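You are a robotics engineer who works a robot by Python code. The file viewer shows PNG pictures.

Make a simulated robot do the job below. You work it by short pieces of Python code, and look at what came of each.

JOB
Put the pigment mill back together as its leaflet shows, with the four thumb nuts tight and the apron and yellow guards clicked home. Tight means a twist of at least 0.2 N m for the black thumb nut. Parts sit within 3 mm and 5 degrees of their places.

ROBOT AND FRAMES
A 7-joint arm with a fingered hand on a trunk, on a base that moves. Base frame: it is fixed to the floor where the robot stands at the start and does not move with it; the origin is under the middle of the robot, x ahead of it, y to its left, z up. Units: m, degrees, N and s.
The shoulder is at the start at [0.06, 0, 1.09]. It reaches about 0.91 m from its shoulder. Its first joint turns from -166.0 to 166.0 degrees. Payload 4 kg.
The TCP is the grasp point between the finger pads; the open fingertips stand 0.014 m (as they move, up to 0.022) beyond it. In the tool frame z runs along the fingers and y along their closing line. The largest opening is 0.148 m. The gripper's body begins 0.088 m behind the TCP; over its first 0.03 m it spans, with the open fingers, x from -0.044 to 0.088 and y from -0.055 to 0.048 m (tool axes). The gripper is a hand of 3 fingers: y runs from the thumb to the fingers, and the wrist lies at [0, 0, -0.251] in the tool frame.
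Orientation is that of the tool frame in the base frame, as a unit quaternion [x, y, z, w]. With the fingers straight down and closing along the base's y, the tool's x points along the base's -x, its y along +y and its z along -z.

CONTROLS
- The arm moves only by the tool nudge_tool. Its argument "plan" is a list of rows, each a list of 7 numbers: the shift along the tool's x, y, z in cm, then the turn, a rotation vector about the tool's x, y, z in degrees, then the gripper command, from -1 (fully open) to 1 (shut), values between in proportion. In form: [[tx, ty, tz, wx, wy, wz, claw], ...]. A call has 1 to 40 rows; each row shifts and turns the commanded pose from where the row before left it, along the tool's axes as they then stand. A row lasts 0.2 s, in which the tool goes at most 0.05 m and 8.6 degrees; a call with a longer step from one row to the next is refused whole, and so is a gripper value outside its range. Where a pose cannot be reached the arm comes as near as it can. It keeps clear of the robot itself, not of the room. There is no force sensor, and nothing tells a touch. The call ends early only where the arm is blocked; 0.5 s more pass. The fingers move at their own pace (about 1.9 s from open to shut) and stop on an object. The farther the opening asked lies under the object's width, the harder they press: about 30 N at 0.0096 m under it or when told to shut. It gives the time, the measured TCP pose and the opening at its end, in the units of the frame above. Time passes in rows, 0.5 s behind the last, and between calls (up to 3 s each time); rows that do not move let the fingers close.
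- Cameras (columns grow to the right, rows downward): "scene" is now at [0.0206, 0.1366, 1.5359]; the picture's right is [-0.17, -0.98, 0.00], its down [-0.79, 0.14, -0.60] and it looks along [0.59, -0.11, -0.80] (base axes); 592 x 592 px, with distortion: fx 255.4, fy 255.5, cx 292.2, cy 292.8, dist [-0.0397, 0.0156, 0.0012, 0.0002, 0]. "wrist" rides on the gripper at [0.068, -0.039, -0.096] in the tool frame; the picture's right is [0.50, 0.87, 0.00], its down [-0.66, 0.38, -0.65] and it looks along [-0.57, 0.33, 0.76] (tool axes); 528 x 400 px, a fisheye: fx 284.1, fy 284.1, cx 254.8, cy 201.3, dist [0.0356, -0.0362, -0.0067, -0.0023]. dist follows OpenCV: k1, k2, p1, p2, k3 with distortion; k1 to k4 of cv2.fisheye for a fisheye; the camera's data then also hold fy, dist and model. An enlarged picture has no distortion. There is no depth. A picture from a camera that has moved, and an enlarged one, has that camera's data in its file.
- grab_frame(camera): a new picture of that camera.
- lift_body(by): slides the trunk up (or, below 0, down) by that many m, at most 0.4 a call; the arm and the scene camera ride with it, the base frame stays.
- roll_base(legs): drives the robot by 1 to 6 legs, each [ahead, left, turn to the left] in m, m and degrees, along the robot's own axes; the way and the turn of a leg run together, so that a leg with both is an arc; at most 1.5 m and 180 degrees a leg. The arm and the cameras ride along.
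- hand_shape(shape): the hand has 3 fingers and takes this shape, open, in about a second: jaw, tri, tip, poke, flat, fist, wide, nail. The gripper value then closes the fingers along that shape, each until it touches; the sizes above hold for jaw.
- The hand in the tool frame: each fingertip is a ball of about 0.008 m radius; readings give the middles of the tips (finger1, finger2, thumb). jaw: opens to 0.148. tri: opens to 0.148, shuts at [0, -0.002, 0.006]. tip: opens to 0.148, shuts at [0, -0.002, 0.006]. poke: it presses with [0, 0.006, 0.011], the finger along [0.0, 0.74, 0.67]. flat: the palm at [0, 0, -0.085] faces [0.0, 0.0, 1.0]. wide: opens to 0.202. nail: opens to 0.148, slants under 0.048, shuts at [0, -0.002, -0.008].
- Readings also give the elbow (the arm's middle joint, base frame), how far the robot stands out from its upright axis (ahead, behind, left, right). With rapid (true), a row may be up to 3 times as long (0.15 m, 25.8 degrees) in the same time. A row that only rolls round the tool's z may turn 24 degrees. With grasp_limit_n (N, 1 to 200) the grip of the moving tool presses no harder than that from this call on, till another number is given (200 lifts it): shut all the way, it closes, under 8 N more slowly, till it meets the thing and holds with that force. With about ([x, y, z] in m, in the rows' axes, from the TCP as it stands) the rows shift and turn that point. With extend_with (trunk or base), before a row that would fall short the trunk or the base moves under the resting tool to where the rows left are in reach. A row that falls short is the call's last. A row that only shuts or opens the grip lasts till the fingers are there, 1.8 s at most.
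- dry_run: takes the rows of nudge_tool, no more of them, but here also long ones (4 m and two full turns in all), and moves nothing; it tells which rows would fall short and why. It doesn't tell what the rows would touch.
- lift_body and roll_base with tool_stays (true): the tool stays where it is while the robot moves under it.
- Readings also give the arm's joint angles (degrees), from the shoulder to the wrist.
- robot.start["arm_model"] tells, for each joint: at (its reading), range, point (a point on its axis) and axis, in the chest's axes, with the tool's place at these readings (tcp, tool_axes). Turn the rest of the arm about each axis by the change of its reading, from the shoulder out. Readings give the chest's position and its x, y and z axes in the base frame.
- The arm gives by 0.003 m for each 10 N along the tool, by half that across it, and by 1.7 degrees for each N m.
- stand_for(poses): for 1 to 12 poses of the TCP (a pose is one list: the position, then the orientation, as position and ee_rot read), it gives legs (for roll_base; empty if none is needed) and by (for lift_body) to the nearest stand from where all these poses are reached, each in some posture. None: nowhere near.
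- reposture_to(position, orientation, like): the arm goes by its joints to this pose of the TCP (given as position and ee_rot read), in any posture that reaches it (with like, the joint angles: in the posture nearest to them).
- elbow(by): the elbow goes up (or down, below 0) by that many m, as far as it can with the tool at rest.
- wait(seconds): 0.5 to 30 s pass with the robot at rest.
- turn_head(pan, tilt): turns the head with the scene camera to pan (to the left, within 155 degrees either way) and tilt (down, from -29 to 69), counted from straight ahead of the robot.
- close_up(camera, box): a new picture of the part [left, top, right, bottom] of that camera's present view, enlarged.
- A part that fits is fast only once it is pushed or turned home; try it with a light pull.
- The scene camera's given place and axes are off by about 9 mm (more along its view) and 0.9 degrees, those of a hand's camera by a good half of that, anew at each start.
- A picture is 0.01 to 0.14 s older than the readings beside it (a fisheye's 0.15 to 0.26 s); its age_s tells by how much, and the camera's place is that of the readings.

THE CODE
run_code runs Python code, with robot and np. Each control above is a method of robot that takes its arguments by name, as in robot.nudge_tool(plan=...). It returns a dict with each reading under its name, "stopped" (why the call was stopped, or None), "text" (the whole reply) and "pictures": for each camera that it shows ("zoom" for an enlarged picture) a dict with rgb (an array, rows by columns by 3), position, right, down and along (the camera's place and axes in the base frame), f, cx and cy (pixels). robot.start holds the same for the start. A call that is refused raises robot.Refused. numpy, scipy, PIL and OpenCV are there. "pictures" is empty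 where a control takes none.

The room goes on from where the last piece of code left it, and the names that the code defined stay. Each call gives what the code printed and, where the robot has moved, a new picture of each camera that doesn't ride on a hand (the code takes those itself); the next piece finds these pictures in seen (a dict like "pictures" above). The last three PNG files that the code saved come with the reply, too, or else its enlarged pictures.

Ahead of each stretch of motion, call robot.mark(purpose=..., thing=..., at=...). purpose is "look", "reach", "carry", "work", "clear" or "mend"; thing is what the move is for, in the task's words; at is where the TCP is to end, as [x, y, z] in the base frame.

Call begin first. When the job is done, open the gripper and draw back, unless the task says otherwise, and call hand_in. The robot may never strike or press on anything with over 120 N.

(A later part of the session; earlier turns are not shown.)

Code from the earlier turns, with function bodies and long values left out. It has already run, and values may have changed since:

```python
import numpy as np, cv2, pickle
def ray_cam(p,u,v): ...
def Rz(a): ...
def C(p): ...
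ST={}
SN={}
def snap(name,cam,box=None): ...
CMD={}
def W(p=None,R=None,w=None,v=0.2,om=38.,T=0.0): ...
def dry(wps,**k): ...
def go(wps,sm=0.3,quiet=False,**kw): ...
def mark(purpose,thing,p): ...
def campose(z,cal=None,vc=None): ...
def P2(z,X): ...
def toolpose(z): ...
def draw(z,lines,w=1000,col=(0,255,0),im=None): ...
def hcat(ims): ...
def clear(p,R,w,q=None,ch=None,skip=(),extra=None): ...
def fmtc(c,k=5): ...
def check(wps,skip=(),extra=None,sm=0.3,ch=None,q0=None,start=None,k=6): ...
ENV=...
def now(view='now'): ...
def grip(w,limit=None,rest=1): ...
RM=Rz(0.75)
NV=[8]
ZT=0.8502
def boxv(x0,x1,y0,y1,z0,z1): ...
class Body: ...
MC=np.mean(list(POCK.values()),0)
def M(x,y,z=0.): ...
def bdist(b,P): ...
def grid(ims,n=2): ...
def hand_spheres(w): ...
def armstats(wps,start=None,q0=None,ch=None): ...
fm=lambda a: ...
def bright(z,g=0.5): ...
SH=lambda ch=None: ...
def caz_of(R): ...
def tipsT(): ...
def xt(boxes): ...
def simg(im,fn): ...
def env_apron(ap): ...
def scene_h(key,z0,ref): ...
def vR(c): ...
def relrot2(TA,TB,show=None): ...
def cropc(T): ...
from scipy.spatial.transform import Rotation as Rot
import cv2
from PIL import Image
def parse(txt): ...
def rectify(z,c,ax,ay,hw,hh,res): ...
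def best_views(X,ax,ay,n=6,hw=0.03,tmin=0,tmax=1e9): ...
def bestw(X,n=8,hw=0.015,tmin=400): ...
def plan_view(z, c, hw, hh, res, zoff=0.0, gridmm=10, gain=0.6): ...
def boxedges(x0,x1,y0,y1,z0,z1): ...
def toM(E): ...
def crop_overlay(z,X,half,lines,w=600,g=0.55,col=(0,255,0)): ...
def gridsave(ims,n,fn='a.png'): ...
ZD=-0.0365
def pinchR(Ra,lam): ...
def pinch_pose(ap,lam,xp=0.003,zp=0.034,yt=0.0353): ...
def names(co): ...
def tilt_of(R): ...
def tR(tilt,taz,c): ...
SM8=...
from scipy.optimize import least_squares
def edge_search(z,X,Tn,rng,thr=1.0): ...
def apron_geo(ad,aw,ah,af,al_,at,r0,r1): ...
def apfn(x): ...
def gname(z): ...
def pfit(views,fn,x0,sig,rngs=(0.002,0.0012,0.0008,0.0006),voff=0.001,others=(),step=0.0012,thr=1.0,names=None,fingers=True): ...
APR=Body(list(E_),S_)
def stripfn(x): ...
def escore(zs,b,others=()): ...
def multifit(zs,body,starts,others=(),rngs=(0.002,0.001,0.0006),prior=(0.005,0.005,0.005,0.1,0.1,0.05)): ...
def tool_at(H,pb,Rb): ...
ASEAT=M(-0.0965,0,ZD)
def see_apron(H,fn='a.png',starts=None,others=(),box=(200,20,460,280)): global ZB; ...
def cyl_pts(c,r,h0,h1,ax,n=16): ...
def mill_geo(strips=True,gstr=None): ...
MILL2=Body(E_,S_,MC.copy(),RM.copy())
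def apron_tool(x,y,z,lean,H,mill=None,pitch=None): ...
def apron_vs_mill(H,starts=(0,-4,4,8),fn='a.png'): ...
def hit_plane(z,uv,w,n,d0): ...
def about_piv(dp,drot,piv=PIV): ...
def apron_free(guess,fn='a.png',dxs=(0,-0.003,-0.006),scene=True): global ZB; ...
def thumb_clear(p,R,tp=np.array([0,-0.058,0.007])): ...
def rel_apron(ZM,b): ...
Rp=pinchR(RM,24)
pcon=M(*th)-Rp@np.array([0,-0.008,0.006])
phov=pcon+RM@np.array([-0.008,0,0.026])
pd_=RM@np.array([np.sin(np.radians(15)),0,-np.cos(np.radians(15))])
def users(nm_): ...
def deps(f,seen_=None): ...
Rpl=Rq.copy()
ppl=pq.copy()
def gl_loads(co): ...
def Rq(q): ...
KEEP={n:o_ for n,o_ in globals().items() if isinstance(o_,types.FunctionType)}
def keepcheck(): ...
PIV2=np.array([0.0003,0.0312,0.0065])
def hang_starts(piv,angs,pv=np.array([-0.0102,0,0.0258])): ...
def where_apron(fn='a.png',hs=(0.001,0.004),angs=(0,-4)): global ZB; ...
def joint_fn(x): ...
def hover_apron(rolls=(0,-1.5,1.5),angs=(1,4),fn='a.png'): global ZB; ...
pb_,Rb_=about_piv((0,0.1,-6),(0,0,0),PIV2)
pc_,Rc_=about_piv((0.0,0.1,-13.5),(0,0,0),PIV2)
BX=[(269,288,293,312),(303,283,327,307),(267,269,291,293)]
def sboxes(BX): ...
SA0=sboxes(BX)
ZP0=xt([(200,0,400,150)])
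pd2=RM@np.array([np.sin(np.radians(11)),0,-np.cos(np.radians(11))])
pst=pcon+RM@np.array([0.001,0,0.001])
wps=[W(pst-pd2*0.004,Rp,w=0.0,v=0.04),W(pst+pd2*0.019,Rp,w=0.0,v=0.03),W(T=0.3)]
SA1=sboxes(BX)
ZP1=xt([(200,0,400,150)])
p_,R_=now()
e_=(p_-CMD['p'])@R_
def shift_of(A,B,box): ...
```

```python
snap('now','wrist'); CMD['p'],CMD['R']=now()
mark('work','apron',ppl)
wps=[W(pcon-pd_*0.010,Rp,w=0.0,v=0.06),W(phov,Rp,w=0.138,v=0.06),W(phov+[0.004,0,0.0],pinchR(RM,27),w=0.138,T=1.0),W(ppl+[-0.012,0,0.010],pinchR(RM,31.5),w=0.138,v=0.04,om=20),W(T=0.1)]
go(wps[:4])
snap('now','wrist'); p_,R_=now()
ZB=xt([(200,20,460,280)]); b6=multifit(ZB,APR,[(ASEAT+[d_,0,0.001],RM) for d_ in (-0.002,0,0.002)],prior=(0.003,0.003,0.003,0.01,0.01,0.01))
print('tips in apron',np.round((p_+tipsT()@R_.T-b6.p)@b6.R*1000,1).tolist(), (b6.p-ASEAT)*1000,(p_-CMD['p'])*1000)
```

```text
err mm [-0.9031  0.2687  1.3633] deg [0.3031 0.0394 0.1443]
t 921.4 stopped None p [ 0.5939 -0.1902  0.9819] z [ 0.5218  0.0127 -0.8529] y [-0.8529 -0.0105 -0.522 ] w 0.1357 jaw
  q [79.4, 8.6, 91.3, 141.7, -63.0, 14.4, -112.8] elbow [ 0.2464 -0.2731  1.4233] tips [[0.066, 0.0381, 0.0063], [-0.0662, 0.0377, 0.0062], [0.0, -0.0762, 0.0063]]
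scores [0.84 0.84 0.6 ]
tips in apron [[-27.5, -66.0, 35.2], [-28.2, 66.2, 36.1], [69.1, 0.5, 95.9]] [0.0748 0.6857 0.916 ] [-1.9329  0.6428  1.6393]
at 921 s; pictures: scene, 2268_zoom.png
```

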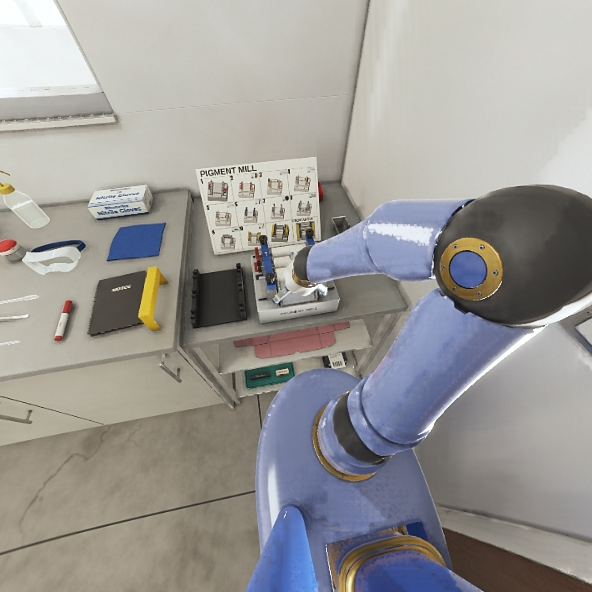

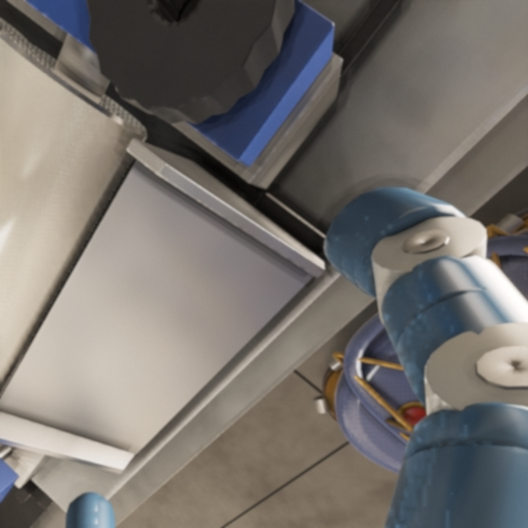

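```python
go([W(ppl+[0.001,0,-0.001],Rpl,w=0.136,v=0.04),W(T=0.1)],quiet=True)
SC0=sboxes(BX[:1]+BX[2:]); W0=xt([(200,20,460,280)])[0]; t0=tipsT()
grip(0.112,3,rest=2)
SC1=sboxes(BX[:1]+BX[2:]); W1=xt([(200,20,460,280)])[0]; t1=tipsT()
def apshift(A,B):
    c=shift_of(A,B,(335,372,470,425)); t=shift_of(A,B,(310,490,600,570))
    return 'apron edge rel. mill (px of 0.125 mm)',np.round(c[:2]-t[:2],2),c[2]
print(apshift(SC0[0],SC1[0]),t1)
go([W(CMD['p']+[-0.0003,0,0.0025],v=0.01),W(T=0.2)],quiet=True)
SC2=sboxes(BX[:1]+BX[2:]); W2=xt([(200,20,460,280)])[0]; t2=tipsT()
print(apshift(SC0[0],SC2[0]),t2)
simg(grid([draw(bright(z_,0.8),[],w=640) for z_ in [SC0[0],SC1[0],SC2[0],W0,W1,W2]],3),'a.png')
```

```text
err mm [-1.5475  0.3062  2.9633] deg [0.0927 0.1155 0.0479]
t 928.2 width 0.1269 r [0.07   0.0706 0.0691] z [0.0059 0.0078 0.0072] None
('apron edge rel. mill (px of 0.125 mm)', array([ 0.69, -0.24]), np.float64(0.99)) [[ 0.0609  0.0345  0.0059]
 [-0.0616  0.0344  0.0078]
 [ 0.0007 -0.0691  0.0072]]
err mm [-0.8373 -0.1855  2.1633] deg [0.1377 0.0101 0.1539]
('apron edge rel. mill (px of 0.125 mm)', array([ 0.64, -0.17]), np.float64(0.99)) [[ 0.0609  0.0345  0.0059]
 [-0.0618  0.0347  0.0062]
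 [ 0.0007 -0.0691  0.0072]]
at 931 s; pictures: scene, a.png
```

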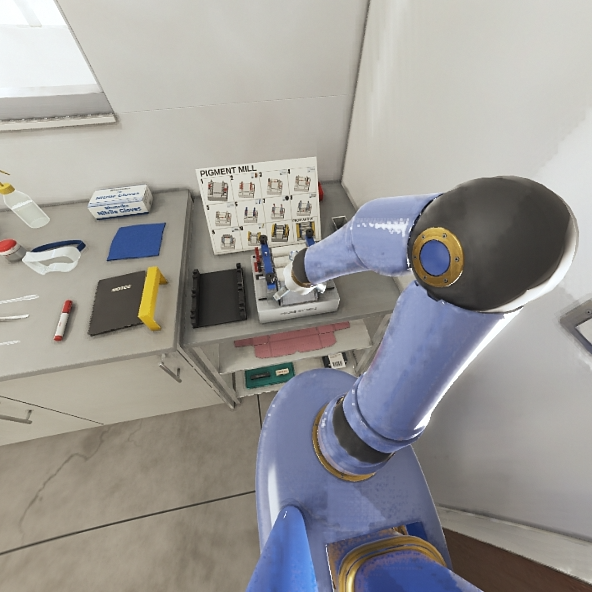

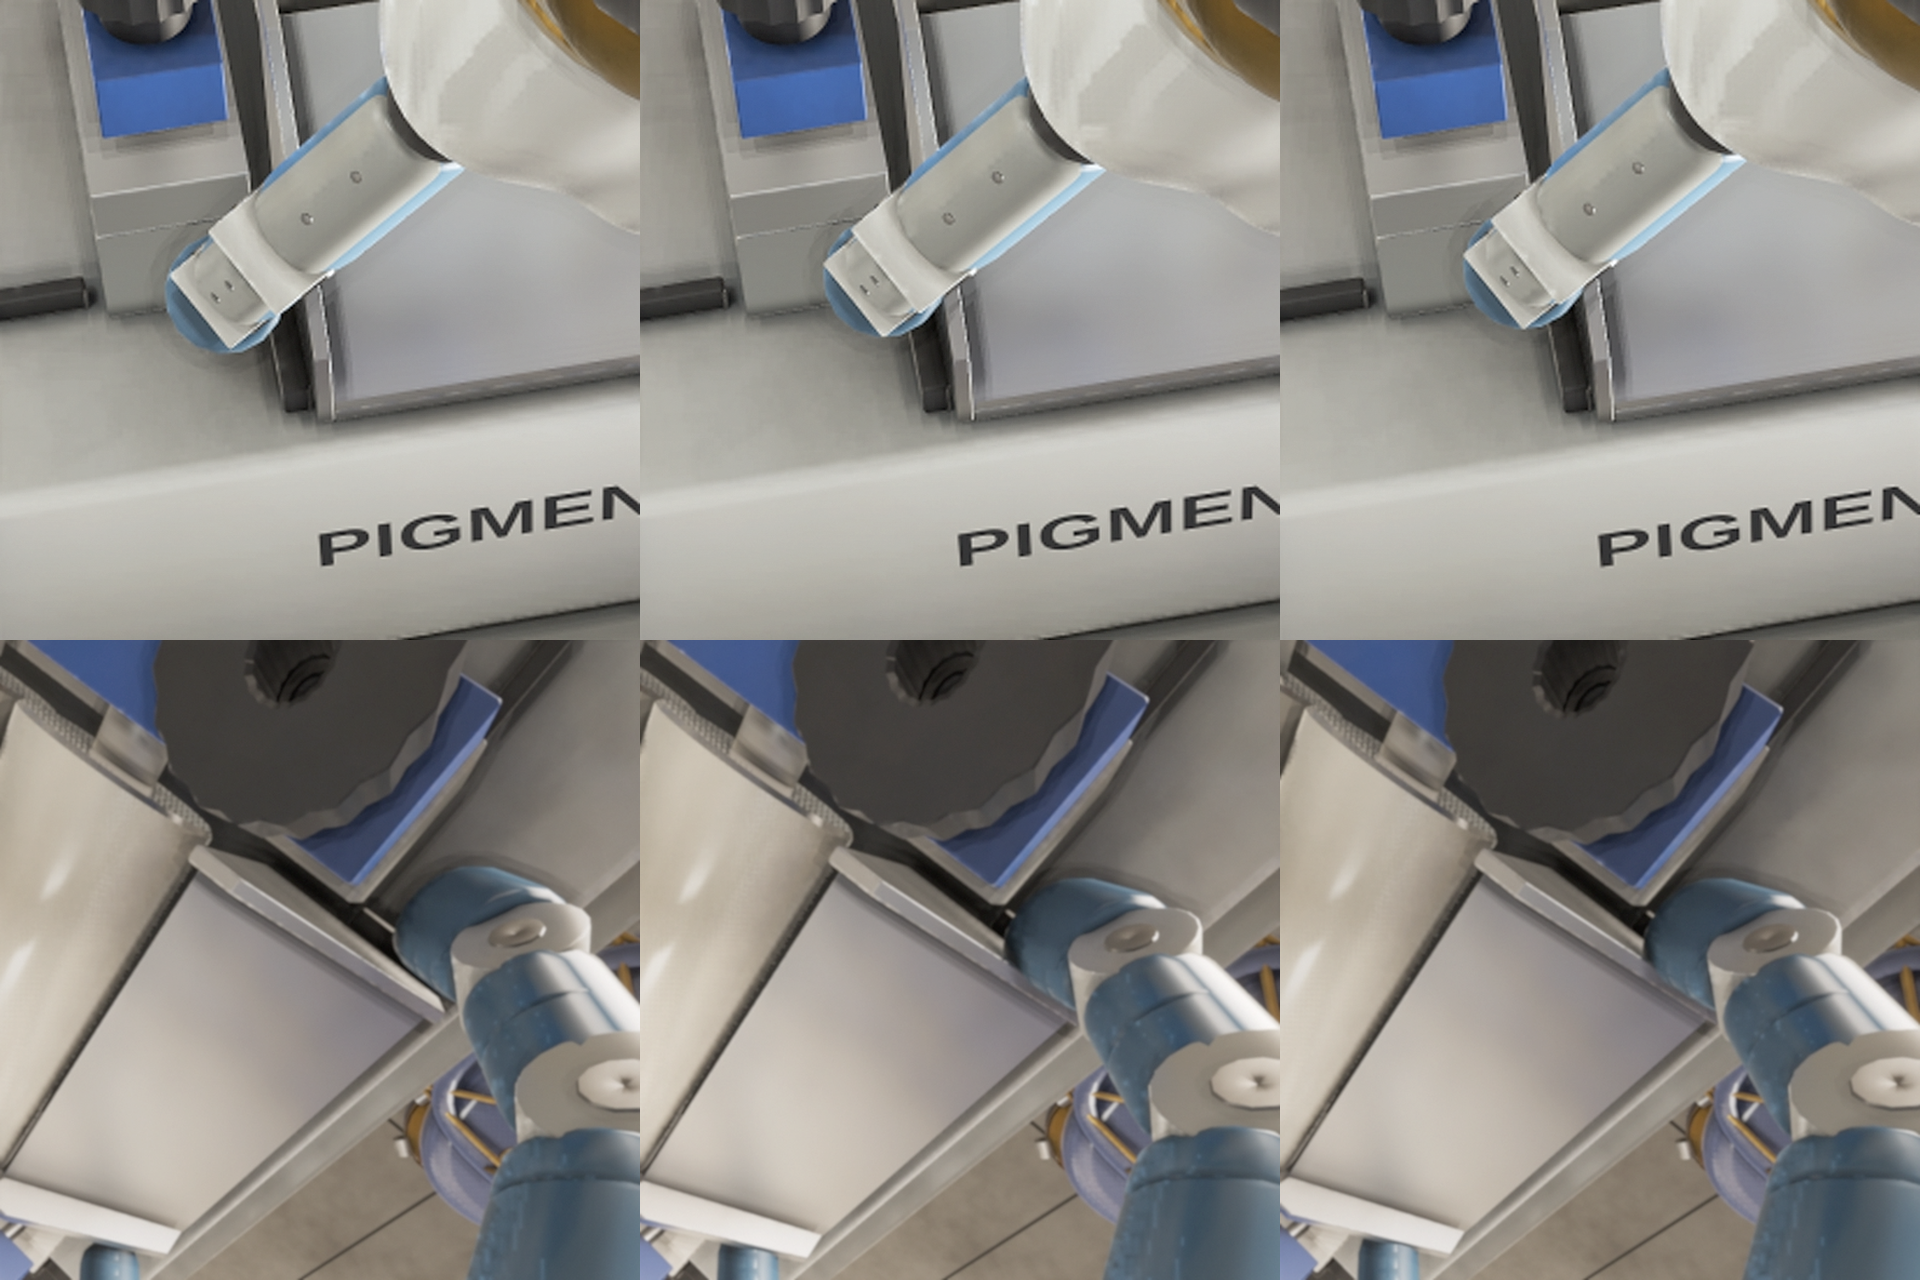

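```python
A_=[z_ for k,z_ in SN.items() if z_['st']['t']==767.0 and z_.get('box') is not None and z_['cam']=='wrist']
B__=[z_ for k,z_ in SN.items() if z_['st']['t']==772.5 and z_.get('box') is not None and z_['cam']=='wrist']
print([z_['box'] for z_ in A_],[z_['box'] for z_ in B__])
def flow_pose(A,Bq,maskfn,depthfn):
    cl=cv2.createCLAHE(3,(4,4)); ga=cl.apply(cv2.cvtColor(A['rgb'],cv2.COLOR_RGB2GRAY)); gb=cl.apply(cv2.cvtColor(Bq['rgb'],cv2.COLOR_RGB2GRAY))
    m=maskfn(ga.shape); P=cv2.goodFeaturesToTrack(ga,400,0.005,5,mask=m)
    Q,st,_=cv2.calcOpticalFlowPyrLK(ga,gb,P,None,winSize=(21,21),maxLevel=3); P=P[st[:,0]==1,0]; Q=Q[st[:,0]==1,0]
    pos,Rc=campose(A); D=np.array([Rc@ray_cam(A,*p).ravel() for p in P]); X=np.array([depthfn(pos,d) for d in D]); ok=np.isfinite(X).all(1); X=X[ok];Q=Q[ok]
    tp_=toolpose(A)[0]
    def f(x):
        Rr=Rot.from_rotvec(x[3:]).as_matrix(); Xn=(X-tp_-x[:3])@Rr+tp_
        return np.r_[(P2(A,Xn)-Q).ravel(),x[3:]/0.002]
    s=least_squares(f,np.zeros(6),loss='cauchy',f_scale=0.4,x_scale=0.001); sd=np.sqrt(np.diag(np.linalg.inv(s.jac.T@s.jac)))*0.3
    print('n',len(X),'hand shift mm',np.round(s.x[:3]*1000,2),'deg',np.round(np.degrees(s.x[3:]),3),'sd',np.round(sd[:3]*1000,2),'res',np.median(np.abs(s.fun)).round(2))
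    return s.x
def env_depth(pos,d,keys=None):
    ts=np.arange(0.03,0.5,0.0005); Pp=pos+ts[:,None]*d; dm=np.min([bdist(ENV[k],Pp) for k in keys],axis=0); i=np.argmax(dm<0.0004)
    return Pp[i] if dm[i]<0.0004 else np.full(3,np.nan)
def mk(shape):
    m=np.zeros(shape,np.uint8); s=shape[0]/1000
    m[:int(800*s),:int(230*s)]=255; m[:int(340*s),int(680*s):]=255; return m
flow_pose(A_[0],B__[0],mk,lambda p,d:env_depth(p,d,['table','leaflet','tray','rack1','counter']))
# the pull just made: hand against the mill, before closing, closed, lifted
def mk2(shape):
    m=np.zeros(shape,np.uint8); s=shape[0]/640
    m[:int(235*s),int(0*s):int(520*s)]=255; m[int(160*s):int(260*s),:int(330*s)]=0; m[:,:int(90*s)]=0; return m
def mill_depth(pos,d):
    ts=np.arange(0.03,0.3,0.0004); Pp=(pos+ts[:,None]*d-MC)@RM; ins=np.zeros(len(ts),bool)
    for eq in MILL2.S: ins|=(Pp@eq[:,:3].T+eq[:,3]).max(1)<0
    return pos+ts[np.argmax(ins)]*d if ins.any() else np.full(3,np.nan)
flow_pose(W0,W1,mk2,mill_depth); flow_pose(W1,W2,mk2,mill_depth)
```

```text
[[200, 20, 460, 280]] [[200, 20, 460, 280]]
n 317 hand shift mm [-0.57 -0.28 -1.02] deg [ 0.    -0.381  0.024] sd [0.13 0.06 0.08] res 8.6
n 122 hand shift mm [ 0.61  0.05 -1.07] deg [ 0.013 -0.124 -0.035] sd [0.02 0.01 0.04] res 0.28
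n 103 hand shift mm [-0.05 -0.19  2.75] deg [-0.067 -0.188  0.08 ] sd [0.03 0.01 0.05] res 0.48
at 931 s; pictures: none, as the robot has not moved
```

```python
A,Bq=A_[0],B__[0]
ga=cv2.cvtColor(A['rgb'],cv2.COLOR_RGB2GRAY); gb=cv2.cvtColor(Bq['rgb'],cv2.COLOR_RGB2GRAY)
ga=cv2.GaussianBlur(ga,(0,0),1); gb=cv2.GaussianBlur(gb,(0,0),1)
P=cv2.goodFeaturesToTrack(ga,60,0.004,8,mask=mk(ga.shape),blockSize=7)
Q,st,er=cv2.calcOpticalFlowPyrLK(ga,gb,P,None,winSize=(21,21),maxLevel=2)
for p,q in zip(P[:,0],Q[:,0]): print(np.round(p*1000/528),np.round((q-p),2))
Image.fromarray(np.dstack([A['rgb'][...,1],Bq['rgb'][...,1],Bq['rgb'][...,1]])).resize((1000,1000)).save('a.png')
```

```text
[210. 540.] [-2.65  2.75]
[ 53. 475.] [-4.67  2.28]
[ 21. 492.] [-5.12  2.37]
[  4. 307.] [0.96 6.43]
[159. 523.] [-2.97  2.77]
[780. 320.] [72.98 72.3 ]
[761. 324.] [71.78 71.35]
[116. 621.] [-4.85  3.66]
[864. 335.] [37.24 69.34]
[ 80. 644.] [-5.7   4.08]
[  6. 638.] [0.08 0.67]
[142. 585.] [-13.24  11.01]
[138. 555.] [-12.09   9.34]
[ 40. 676.] [-4.65  3.27]
[134. 600.] [-7.08  5.78]
[184. 570.] [-3.78  3.78]
[814. 320.] [54.14 72.03]
[210. 521.] [-2.61  2.86]
[ 21. 689.] [-3.32  3.28]
[ 21. 761.] [ 5.27 -5.62]
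[142. 763.] [ -9.31 -17.85]
[837. 331.] [-188.92 -198.16]
[731. 312.] [99.88 84.95]
[197. 559.] [-2.43  2.56]
[  6. 290.] [0.33 6.12]
[134. 617.] [-2.4   1.98]
[  9. 701.] [ 2.07 -0.66]
[741. 326.] [76.72 75.36]
[112. 642.] [-3.    3.01]
[153. 598.] [-5.16  4.94]
[ 87. 669.] [-3.2   3.76]
[  4. 502.] [-4.51  1.93]
[165. 587.] [-3.55  3.49]
[131. 778.] [-10.32 -16.14]
[161. 756.] [-13.24 -12.91]
[ 74. 684.] [-2.55  3.18]
[994. 326.] [-50.67  26.88]
[123. 691.] [-5.63  4.84]
[140. 528.] [-3.42  2.83]
[134. 676.] [ 222.43 -368.56]
[106. 712.] [ 188.56 -402.26]
[189. 525.] [-3.15  2.25]
[112. 576.] [-15.52  11.91]
[146. 506.] [-3.11  2.71]
[ 95. 559.] [-8.9  7.2]
[225. 557.] [-1.21  0.94]
[ 72. 356.] [1.97 7.57]
[ 19. 744.] [ 5.17 -5.5 ]
[110. 547.] [-9.76  7.85]
[148. 792.] [-16.56  -7.5 ]
[ 64. 718.] [ 1.53 -1.46]
[714. 316.] [14.57  9.71]
[208. 697.] [-15.46 -11.42]
[ 68. 661.] [-5.93  4.09]
[ 59. 648.] [-7.21  4.64]
[165. 458.] [-0.25  5.28]
[104. 676.] [-3.07  3.59]
[123. 661.] [-4.89  5.59]
[184. 742.] [-16.53  -8.88]
[227. 663.] [ -7.47 -23.49]
at 931 s; pictures: a.png
```

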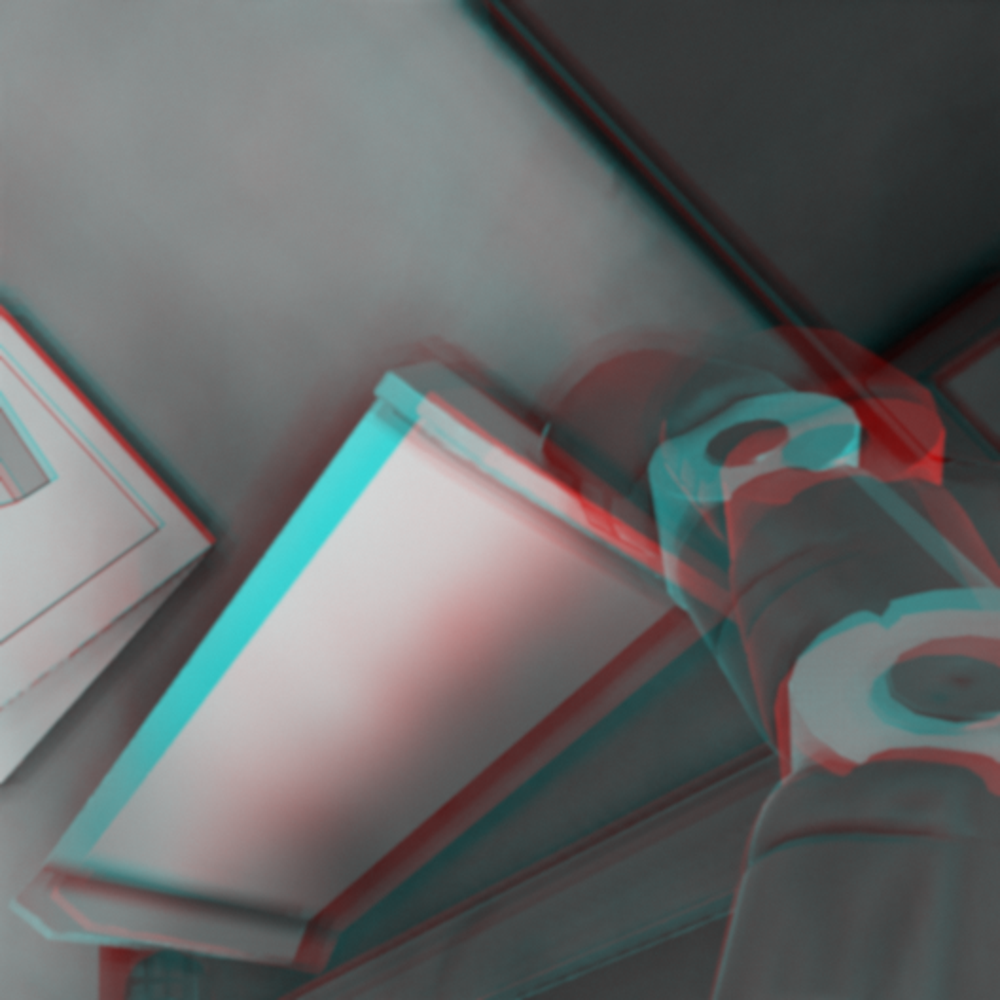

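```python
mark('clear','apron',CMD['p'])
grip(0.140,200,rest=0)
SC3=sboxes(BX[:1]); print(apshift(SC0[0],SC3[0]))
AP=(M(-0.0971,0,ZD),RM.copy()); env_apron(AP)
Xh=np.array([0.92,-0.435,0.87])
bv=best_views(Xh,np.array([1.,0,0]),np.array([0,1.,0]),n=400,hw=0.035)
print([(round(float(b_[0]),1),b_[1],b_[2]) for b_ in bv[:45]])
ims=[crop_overlay(SN[k],Xh,0.10,[],w=640) for k in [SM8[4]['name'],'s199_5','w200_0','w200_1']]
gridsave(ims,2)
```

```text
t 932.1 width 0.1392 r [0.0774 0.0781 0.0782] z [0.0056 0.006  0.0059] None
('apron edge rel. mill (px of 0.125 mm)', array([ 0.86, -0.21]), np.float64(0.99))
[(2.7, 'w3_18', 8.5), (2.7, 'w2_18', 8.0), (2.6, 'w2_t1', 8.0), (2.3, 'w2_f', 8.0), (2.3, 'w1_16', 5.5), (1.9, 's110_5', 302.5), (1.8, 's26_1', 99.0), (1.8, 's5_1', 16.3), (1.8, 's264_5', 765.6), (1.8, 'w20', 80.3), (1.8, 's99_2', 284.5), (1.7, 's199_5', 545.9), (1.3, 'w185_1', 524.6), (1.2, 'w200_0', 545.9), (1.1, 's4_7', 13.1), (1.1, 's4_6', 13.1), (1.1, 's2_7', 8.0), (1.1, 's3_7', 8.5), (1.1, 's2_6', 8.0), (1.1, 's3_6', 8.5), (1.0, 'w27', 103.3), (1.0, 'w101', 290.1), (1.0, 'w0_1', 0.0), (1.0, 'w121', 345.2), (1.0, 'w26', 99.0), (0.9, 'w101_0', 290.1), (0.9, 'w109', 302.5), (0.8, 'w81_1', 240.2), (0.8, 'w80_1', 238.9), (0.8, 'w79_1', 237.2), (0.8, 'w78_1', 237.2), (0.8, 's0_4', 0.0), (0.8, 's0_7', 0.0), (0.8, 'w61_1', 193.9), (0.8, 's0_3', 0.0), (0.8, 'w82_1', 242.9), (0.8, 's0_6', 0.0), (0.7, 'w86_1', 256.3), (0.7, 'w250_1', 745.2), (0.7, 'w249_1', 743.6), (0.7, 'w88_1', 259.4), (0.7, 'w87_1', 258.1), (0.7, 'w182_1', 520.3), (0.7, 'w181_1', 518.6), (0.7, 'w1_z', 5.5)]
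at 932 s; pictures: scene, a.png
```

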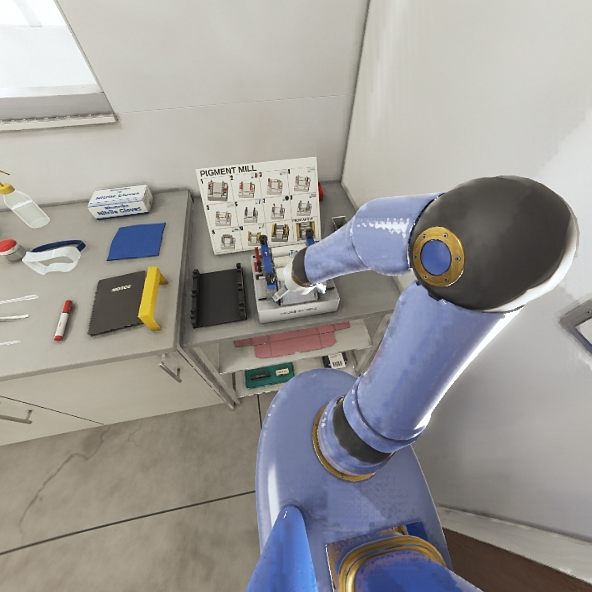

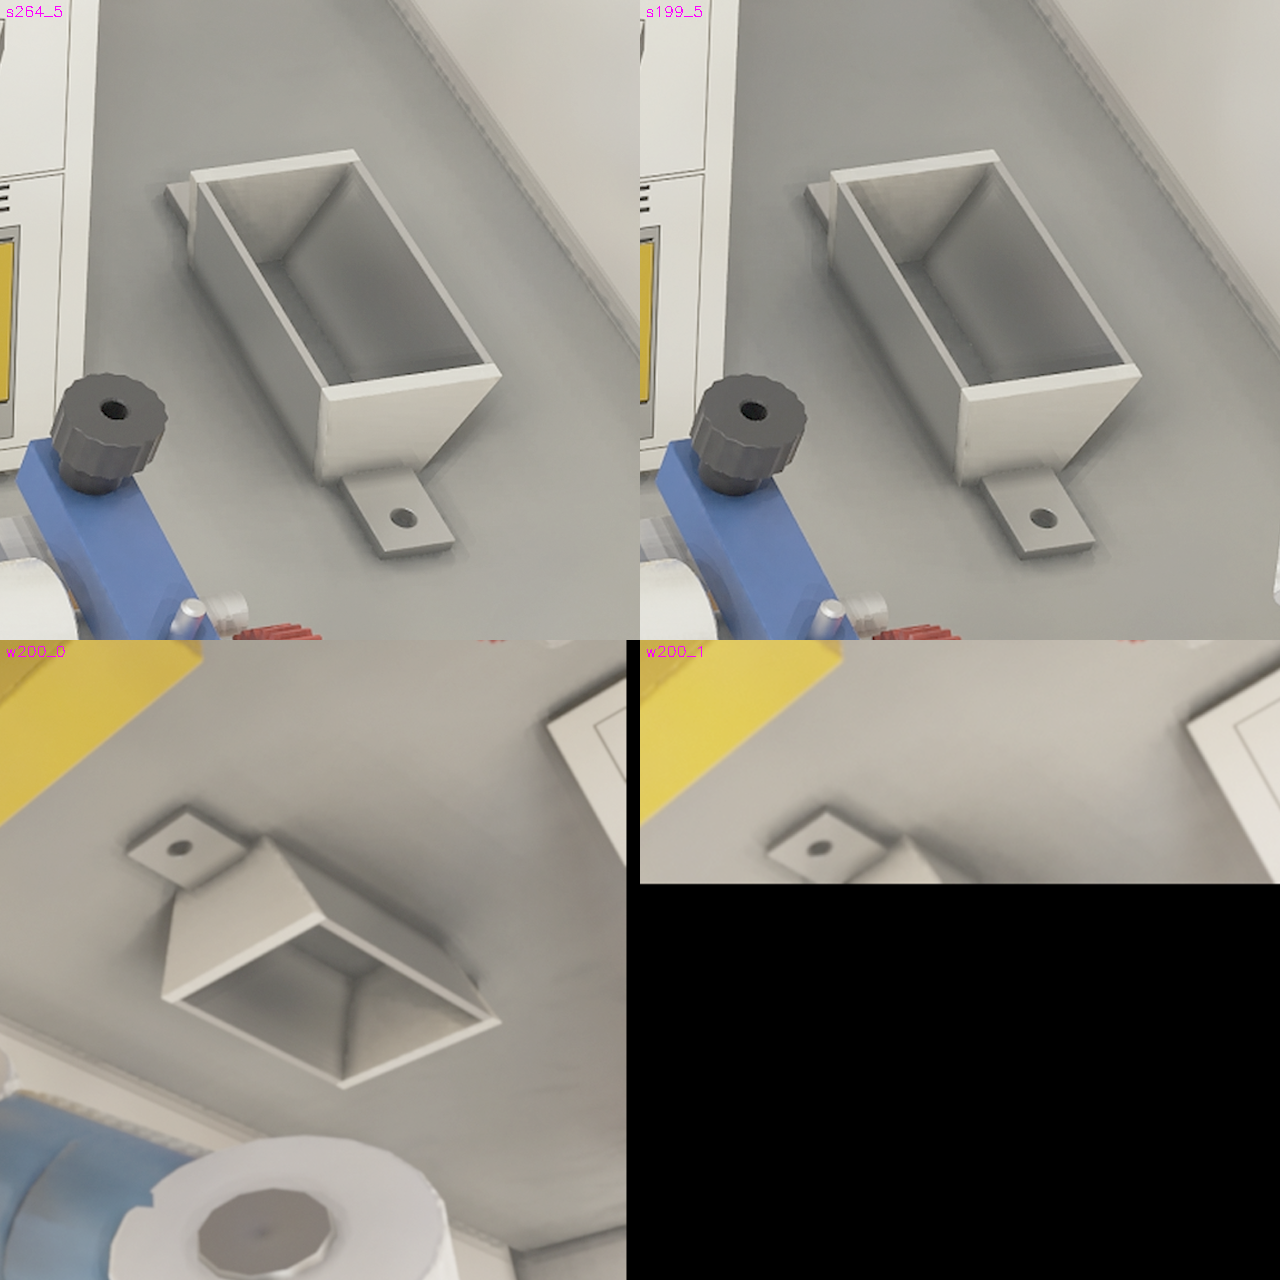

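```python
def hopper_geo(wt,wb,H,Lh,te,ts,tw,tl,tt,hy,hr,ins=0.0):
    E=[];S=[]
    for s in (1,-1):
        yo=s*Lh; yi=s*(Lh-te)
        L=[(-wb,0),(wb,0),(wt,H),(-wt,H)]
        for i in (1,2,3): E.append([[L[i][0],yo,L[i][1]],[L[(i+1)%4][0],yo,L[(i+1)%4][1]]])
        E.append([[-wt+ts,yi,H],[wt-ts,yi,H]])
        S.append([[x_,y_,z_] for x_,z_ in L for y_ in (yo,yi)])
        # side wall
        E.append([[s*(wt-ins),-Lh+te,H],[s*(wt-ins),Lh-te,H]]); E.append([[s*(wt-ts),-Lh+te,H],[s*(wt-ts),Lh-te,H]]); E.append([[s*(wb-ins),-Lh+te,0],[s*(wb-ins),Lh-te,0]])
        S.append([[s*x_,y_,z_] for x_,z_ in [(wb-ins,0),(wb-ts,0),(wt-ts,H),(wt-ins,H)] for y_ in (Lh-te,-Lh+te)])
        # tab
        y0,y1=s*Lh,s*tl
        E+=[[[-tw,y0,tt],[-tw,y1,tt]],[[tw,y0,tt],[tw,y1,tt]],[[-tw,y1,tt],[tw,y1,tt]],[[-tw,y0,0],[-tw,y1,0]],[[tw,y0,0],[tw,y1,0]],[[-tw,y1,0],[tw,y1,0]]]
        S.append(boxv(-tw,tw,min(y0,y1),max(y0,y1),0,tt))
        t=np.linspace(0,2*np.pi,11)
        E+=[[[hr*np.cos(t[i]),s*hy+hr*np.sin(t[i]),tt],[hr*np.cos(t[i+1]),s*hy+hr*np.sin(t[i+1]),tt]] for i in range(10)]
    return np.array(E,float),[np.array(s,float) for s in S]
def hopfn(x):
    E,S=hopper_geo(*x[3:]); R=Rz(x[2]); p=np.array([x[0],x[1],ZT])
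    return p+E@R.T,[p+s@R.T for s in S]
HN='u v yaw wt wb H Lh te ts tw tl tt hy hr ins'.split()
xh=[0.920,-0.4345,90.4,0.0295,0.018,0.042,0.054,0.006,0.004,0.012,0.086,0.004,0.075,0.004,0.0006]
HV=[SN[k] for k in ['s264_5','w200_0','w2_18','w1_16','s110_5','w185_1']]
E_=hopfn(xh)[0]
gridsave([crop_overlay(z_,Xh,0.095,E_,w=640) for z_ in HV],3)
```

```text
at 932 s; pictures: a.png
```

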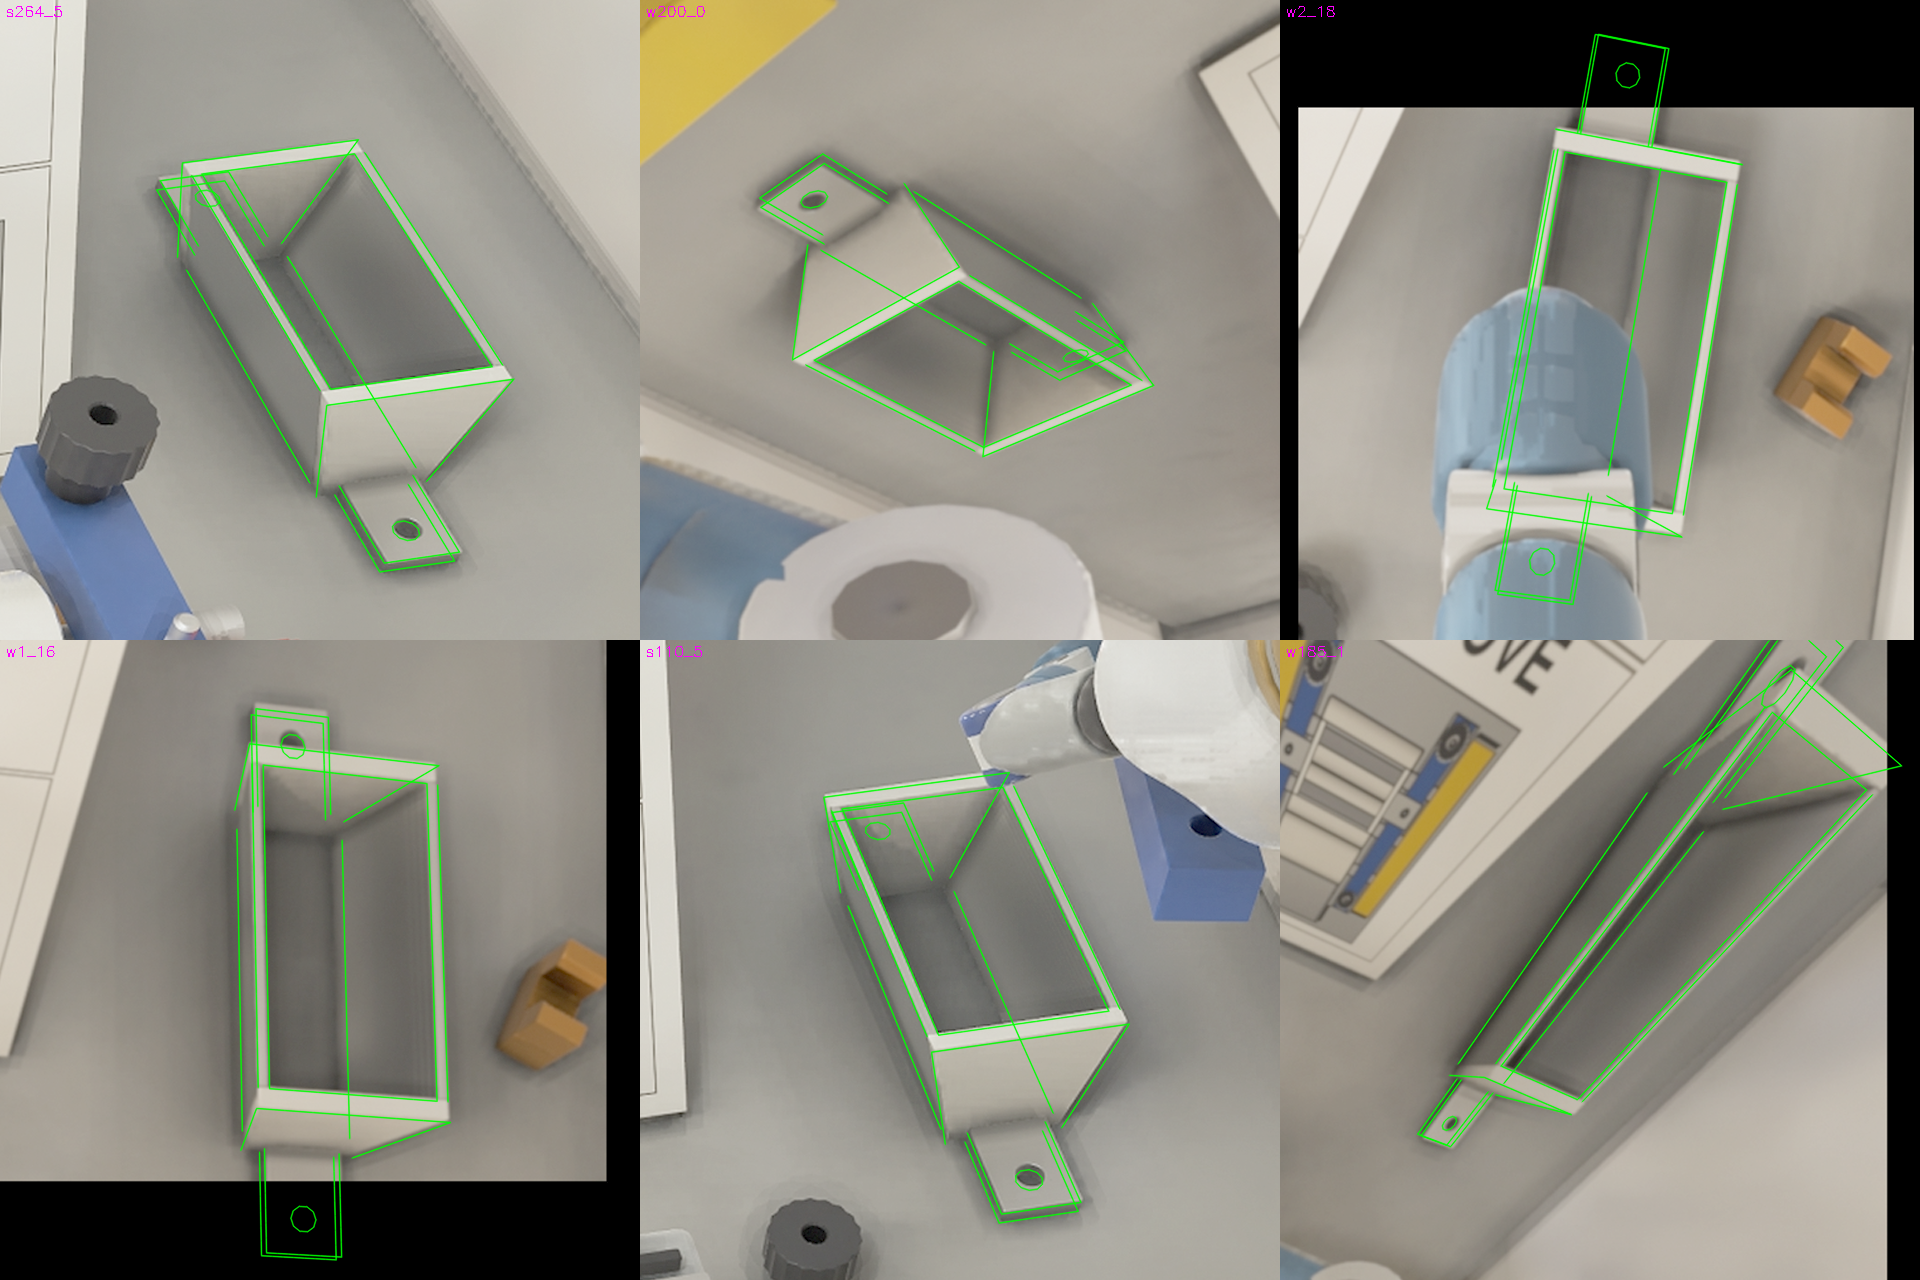

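```python
xh,oh=pfit(HV[:5],hopfn,xh,[0.003,0.003,2,0.002,0.002,0.003,0.002,0.002,0.001,0.002,0.002,0.001,0.002,0.001,0.0005],rngs=(0.0015,0.001,0.0007),names=HN)
E_=hopfn(xh)[0]
gridsave([crop_overlay(z_,X_,h_,E_+oh[gname(z_)],w=640) for z_,X_,h_ in [(HV[0],Xh,0.09),(HV[1],Xh,0.09),(HV[3],Xh,0.09),(HV[0],np.array([0.85,-0.435,0.855]),0.025),(HV[1],np.array([0.85,-0.435,0.855]),0.025),(HV[3],np.array([0.99,-0.435,0.855]),0.025)]],3)
```

```text
n [811, 791, 375, 726, 812] med res mm 0.08
u=0.9203(0.0006) v=-0.4344(0.0006) yaw=90.6333(0.0267) wt=0.0296(0.0001) wb=0.0163(0.0001) H=0.0424(0.0001) Lh=0.0540(0.0001) te=0.0060(0.0001) ts=0.0037(0.0001) tw=0.0120(0.0000) tl=0.0871(0.0001) tt=0.0053(0.0001) hy=0.0751(0.0002) hr=0.0041(0.0001) ins=0.0006(0.0001)
{'s302.5': [-0.1, 0.2, 0.7], 's765.6': [-0.1, -0.1, -0.6], 'w5.5': [0.3, 0.1, -0.7], 'w545.9': [-0.3, -0.4, -0.4], 'w8.0': [0.3, 0.1, 0.2]}
at 932 s; pictures: a.png
```

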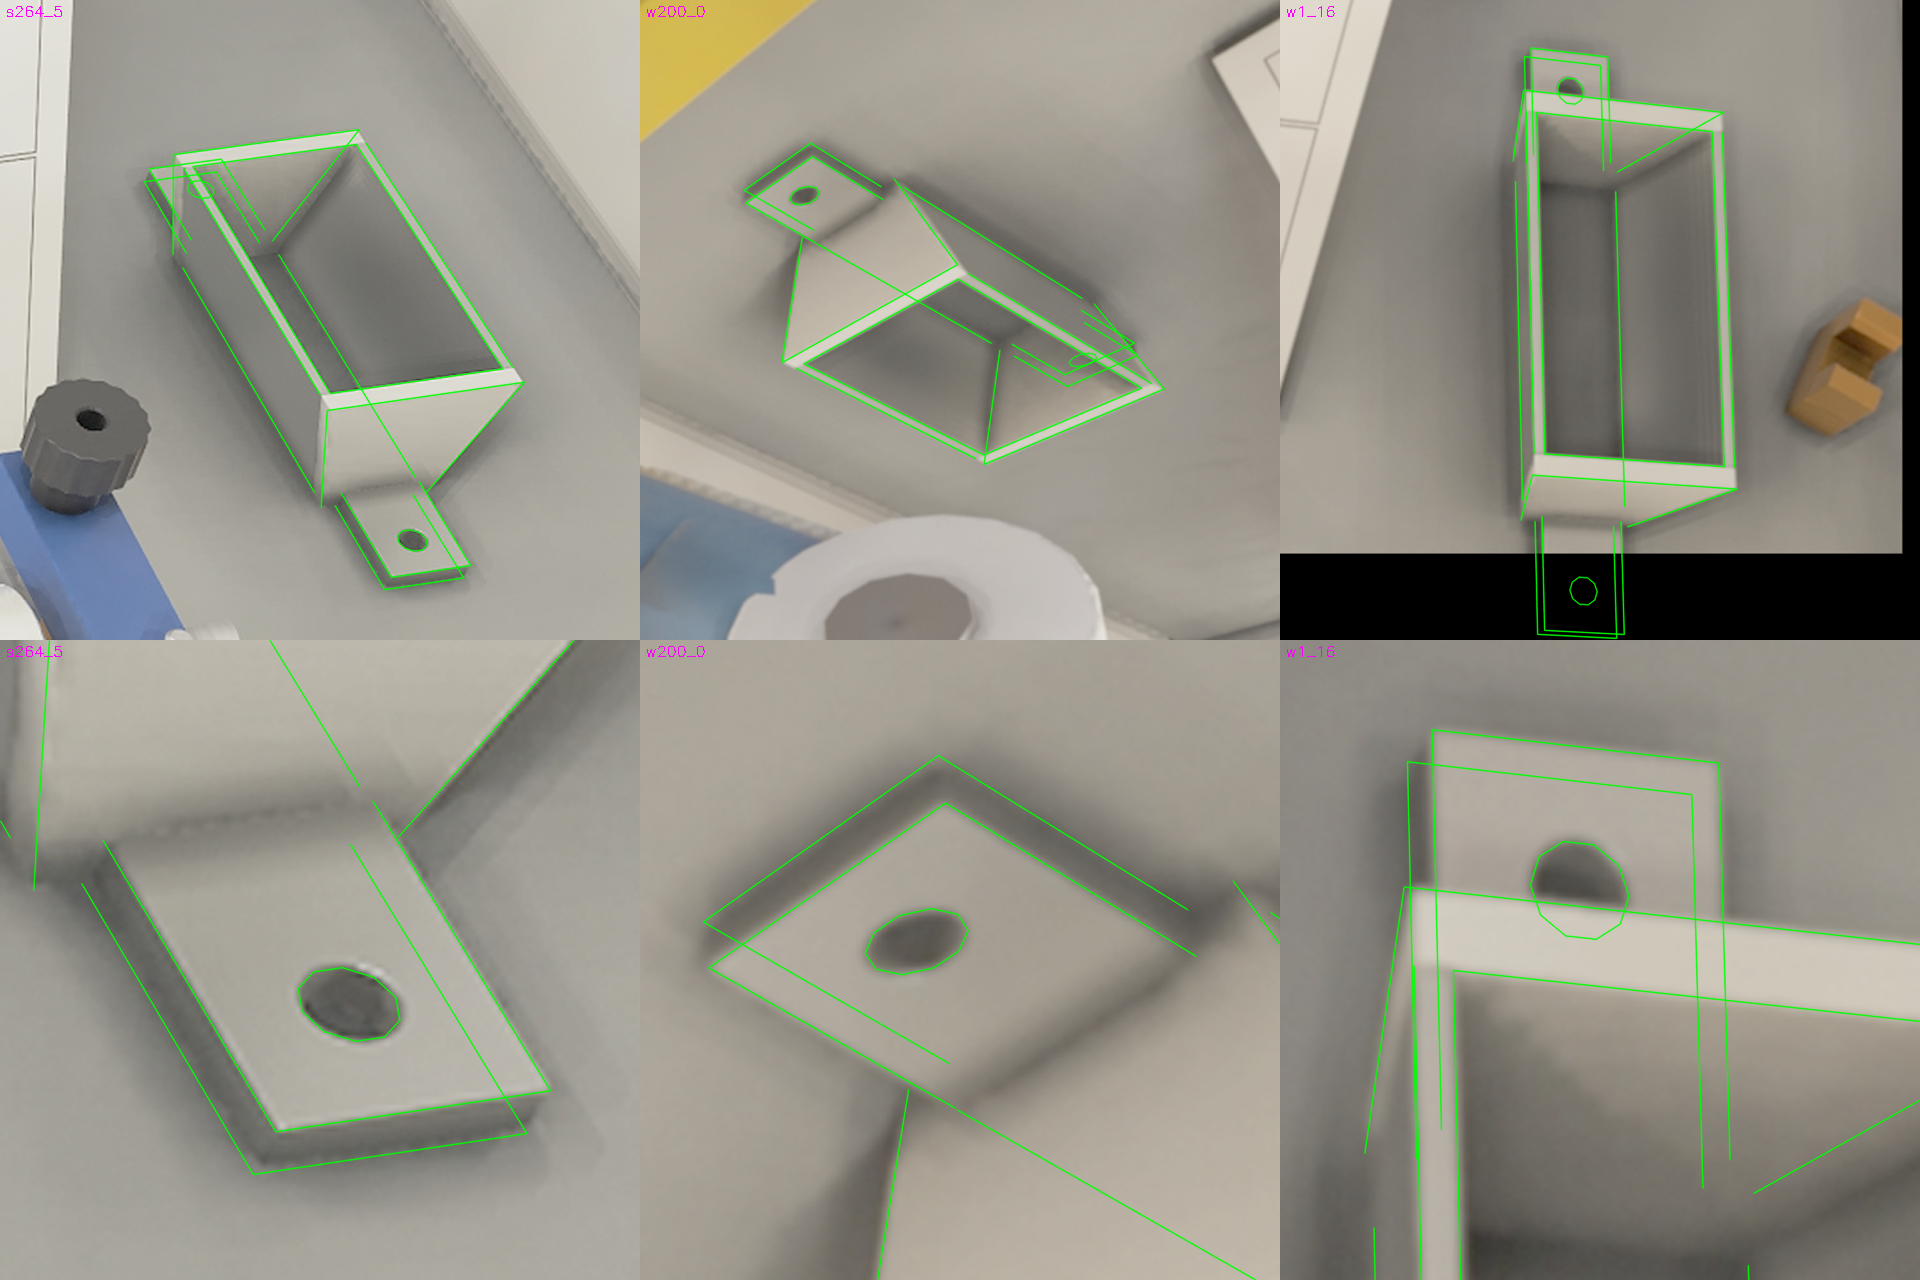

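```python
HPAR=list(xh[3:]); E_,S_=hopper_geo(*HPAR); HOP=Body(list(E_),S_); KEEP['HOP']=HOP
HP0=(np.array([xh[0],xh[1],ZT]),Rz(xh[2]))
def hop_grasp(hp,zt=0.028,yo=-0.012):
    # thumb on the hopper's -x side
    x_,y_,z_=hp[1].T
    R=np.c_[-y_*-1 if False else np.cross(x_,-z_),x_,-z_]
    return hp[0]+hp[1]@np.array([0,0,zt])-R@np.array([0,yo,0.006]),R
phg,Rhg=hop_grasp(HP0); print(phg,caz_of(Rhg),np.linalg.det(Rhg))
HSEAT=(M(0.0226,0,0.0316),RM.copy()); phs,Rhs=hop_grasp(HSEAT); print(phs,caz_of(Rhs))
hsk=('hopper','hoptab','hopperlow')
def hop_clear(p,R,w,hp):
    S,N=hand_spheres(w); Pp=(p+S[:,:3]@R.T-hp[0])@hp[1]; d=np.min([(Pp@eq[:,:3].T+eq[:,3]).max(1) for eq in HOP.S],axis=0)-S[:,3]; N=np.array(N)
    return {k:round(float(d[N==k].min()*1000),1) for k in ('th','f1','f2','cam')}
for w_ in (0.11,0.09,0.072):
    print(w_,hop_clear(phg,Rhg,w_,HP0),hop_clear(phg+[0,0,0.0145],Rhg,w_,HP0),fmtc(clear(phg,Rhg,w_,skip=hsk),4),'|',fmtc(clear(phs,Rhs,w_,skip=hsk),4))
ADV=0.282-0.1395; print(SH(),C(np.array(ST['chest position'])))
ppre=phg+[-ADV,0,0.115]
c_=caz_of(Rhg)
wps=[W(CMD['p']+[-0.012,0,0.016],pinchR(RM,29),w=0.14,v=0.07,om=25),W(CMD['p']+[-0.016,-0.002,0.06],pinchR(RM,20),w=0.14,v=0.14,om=35),W(np.array([0.63,-0.26,1.075]),tR(8,0,-85),w=0.125,v=0.2,om=60),W(np.array([0.73,-0.385,1.05]),tR(2,0,-135),w=0.11,v=0.2,om=60),W(ppre,Rhg,w=0.11,v=0.15,om=50)]
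print(check(wps,skip=('apronH','apronL'))); print(fm(armstats(wps))); dry(wps)
```

```text
[ 0.9202 -0.4224  0.8842] -149.36593398628833 1.0
[ 0.7224 -0.189   1.0224] 120.75072778082736
0.11 {'th': 6.3, 'f1': 0.6, 'f2': 0.6, 'cam': 74.6} {'th': 8.2, 'f1': 2.8, 'f2': 2.8, 'cam': 89.1} table 20(f1), leaffoot 48(f2), leaflet 50(f2), wallR 58(th) | nutR1 4(f2), nutL1 4(f1), studR1 19(f2), studL1 19(f1)
0.09 {'th': 2.9, 'f1': -1.8, 'f2': -1.8, 'cam': 74.6} {'th': 2.3, 'f1': -1.3, 'f2': -1.3, 'cam': 89.1} table 20(f1), leaflet 51(f2), leaffoot 53(f2), wallR 61(th) | nutR1 14(f2), nutL1 14(f1), rol_rear0 23(f1), rol_mid0 24(th)
0.072 {'th': -2.6, 'f1': -3.6, 'f2': -3.6, 'cam': 74.6} {'th': -5.1, 'f1': -3.2, 'f2': -3.2, 'cam': 89.1} table 20(f1), leaflet 51(palm), leaffoot 57(f2), wallR 63(th) | nutR1 21(f2), nutL1 21(f1), rol_mid0 22(th), rol_rear0 22(f1)
[ 0.1995 -0.2321  1.0912] [ 0.1395 -0.2321  1.091 ]
14 rows; ik err 0.0 mm q end [ 35.  56.  42.  50. -34.  83. -94.] | railL 8(f2@0), railR 8(f1@0), rol_mid0 16(th@0), capR 16(f1@0), capL 16(f2@0), mill 17(f1@0)
[ 34.8003  56.0291  41.8899  50.0321 -33.8657  83.4423 -94.4796]
{'n': 14.0, 'err': 0.0, 'elv': -0.383, 'elz': 1.257, 'q2': 7.453, 'q4': 141.05, 'rate': 20.257, 'travel': 529.544, 'qend': array([ 35.,  56.,  42.,  50., -34.,  83., -94.]), 'el': array([ 0.45, -0.38,  1.26])}
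14 rows: every row is in reach
fingertips at the last pose, as now bent (base frame): [[0.771, -0.235, 0.995], [0.903, -0.206, 0.995], [0.861, -0.335, 0.995]]
at 932 s; pictures: scene
```

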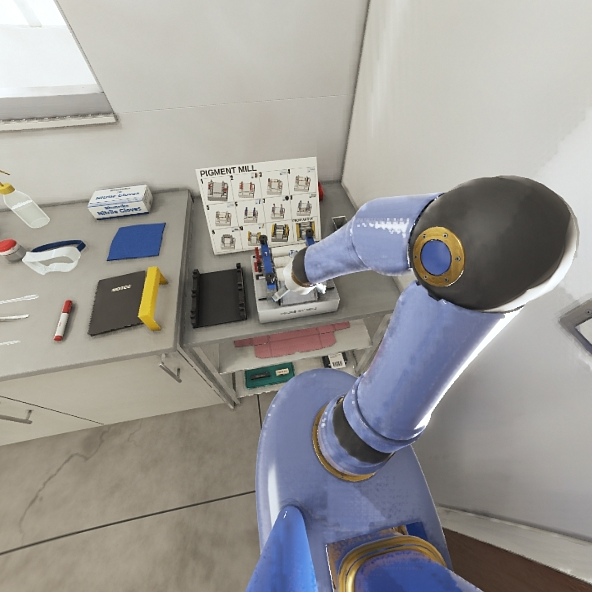

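```python
phg,Rhg=hop_grasp(HP0,0.029,-0.014)
ppre=phg+[-ADV,0,0.112]
wps=[W(CMD['p']+[-0.012,0,0.016],pinchR(RM,29),w=0.14,v=0.07,om=25),W(CMD['p']+[-0.016,-0.002,0.06],pinchR(RM,20),w=0.14,v=0.14,om=35),W(np.array([0.63,-0.26,1.075]),tR(8,0,-85),w=0.13,v=0.2,om=60),W(np.array([0.73,-0.385,1.05]),tR(2,0,-135),w=0.122,v=0.2,om=60),W(ppre,Rhg,w=0.122,v=0.15,om=50)]
mark('reach','hopper',phg)
go(wps,rapid=True)
print(C(np.array(ST['elbow'])), ST['stands out'])
```

```text
err mm [-0.8317  1.1763  1.1   ] deg [-0.1033  0.125   0.0407]
t 935.4 stopped None p [ 0.7768 -0.4192  0.9983] z [-0.0022 -0.0018 -1.    ] y [-0.0118  0.9999 -0.0018] w 0.1206 jaw
  q [35.2, 56.0, 43.1, 50.9, -34.9, 83.4, -93.5] elbow [ 0.4513 -0.3826  1.2561] tips [[0.0602, 0.0338, 0.0068], [-0.0596, 0.034, 0.0061], [0.0006, -0.0707, 0.0062]]
[ 0.4513 -0.3826  1.2561] [0.714, 0.341, 0.325, 0.311]
at 935 s; pictures: scene
```

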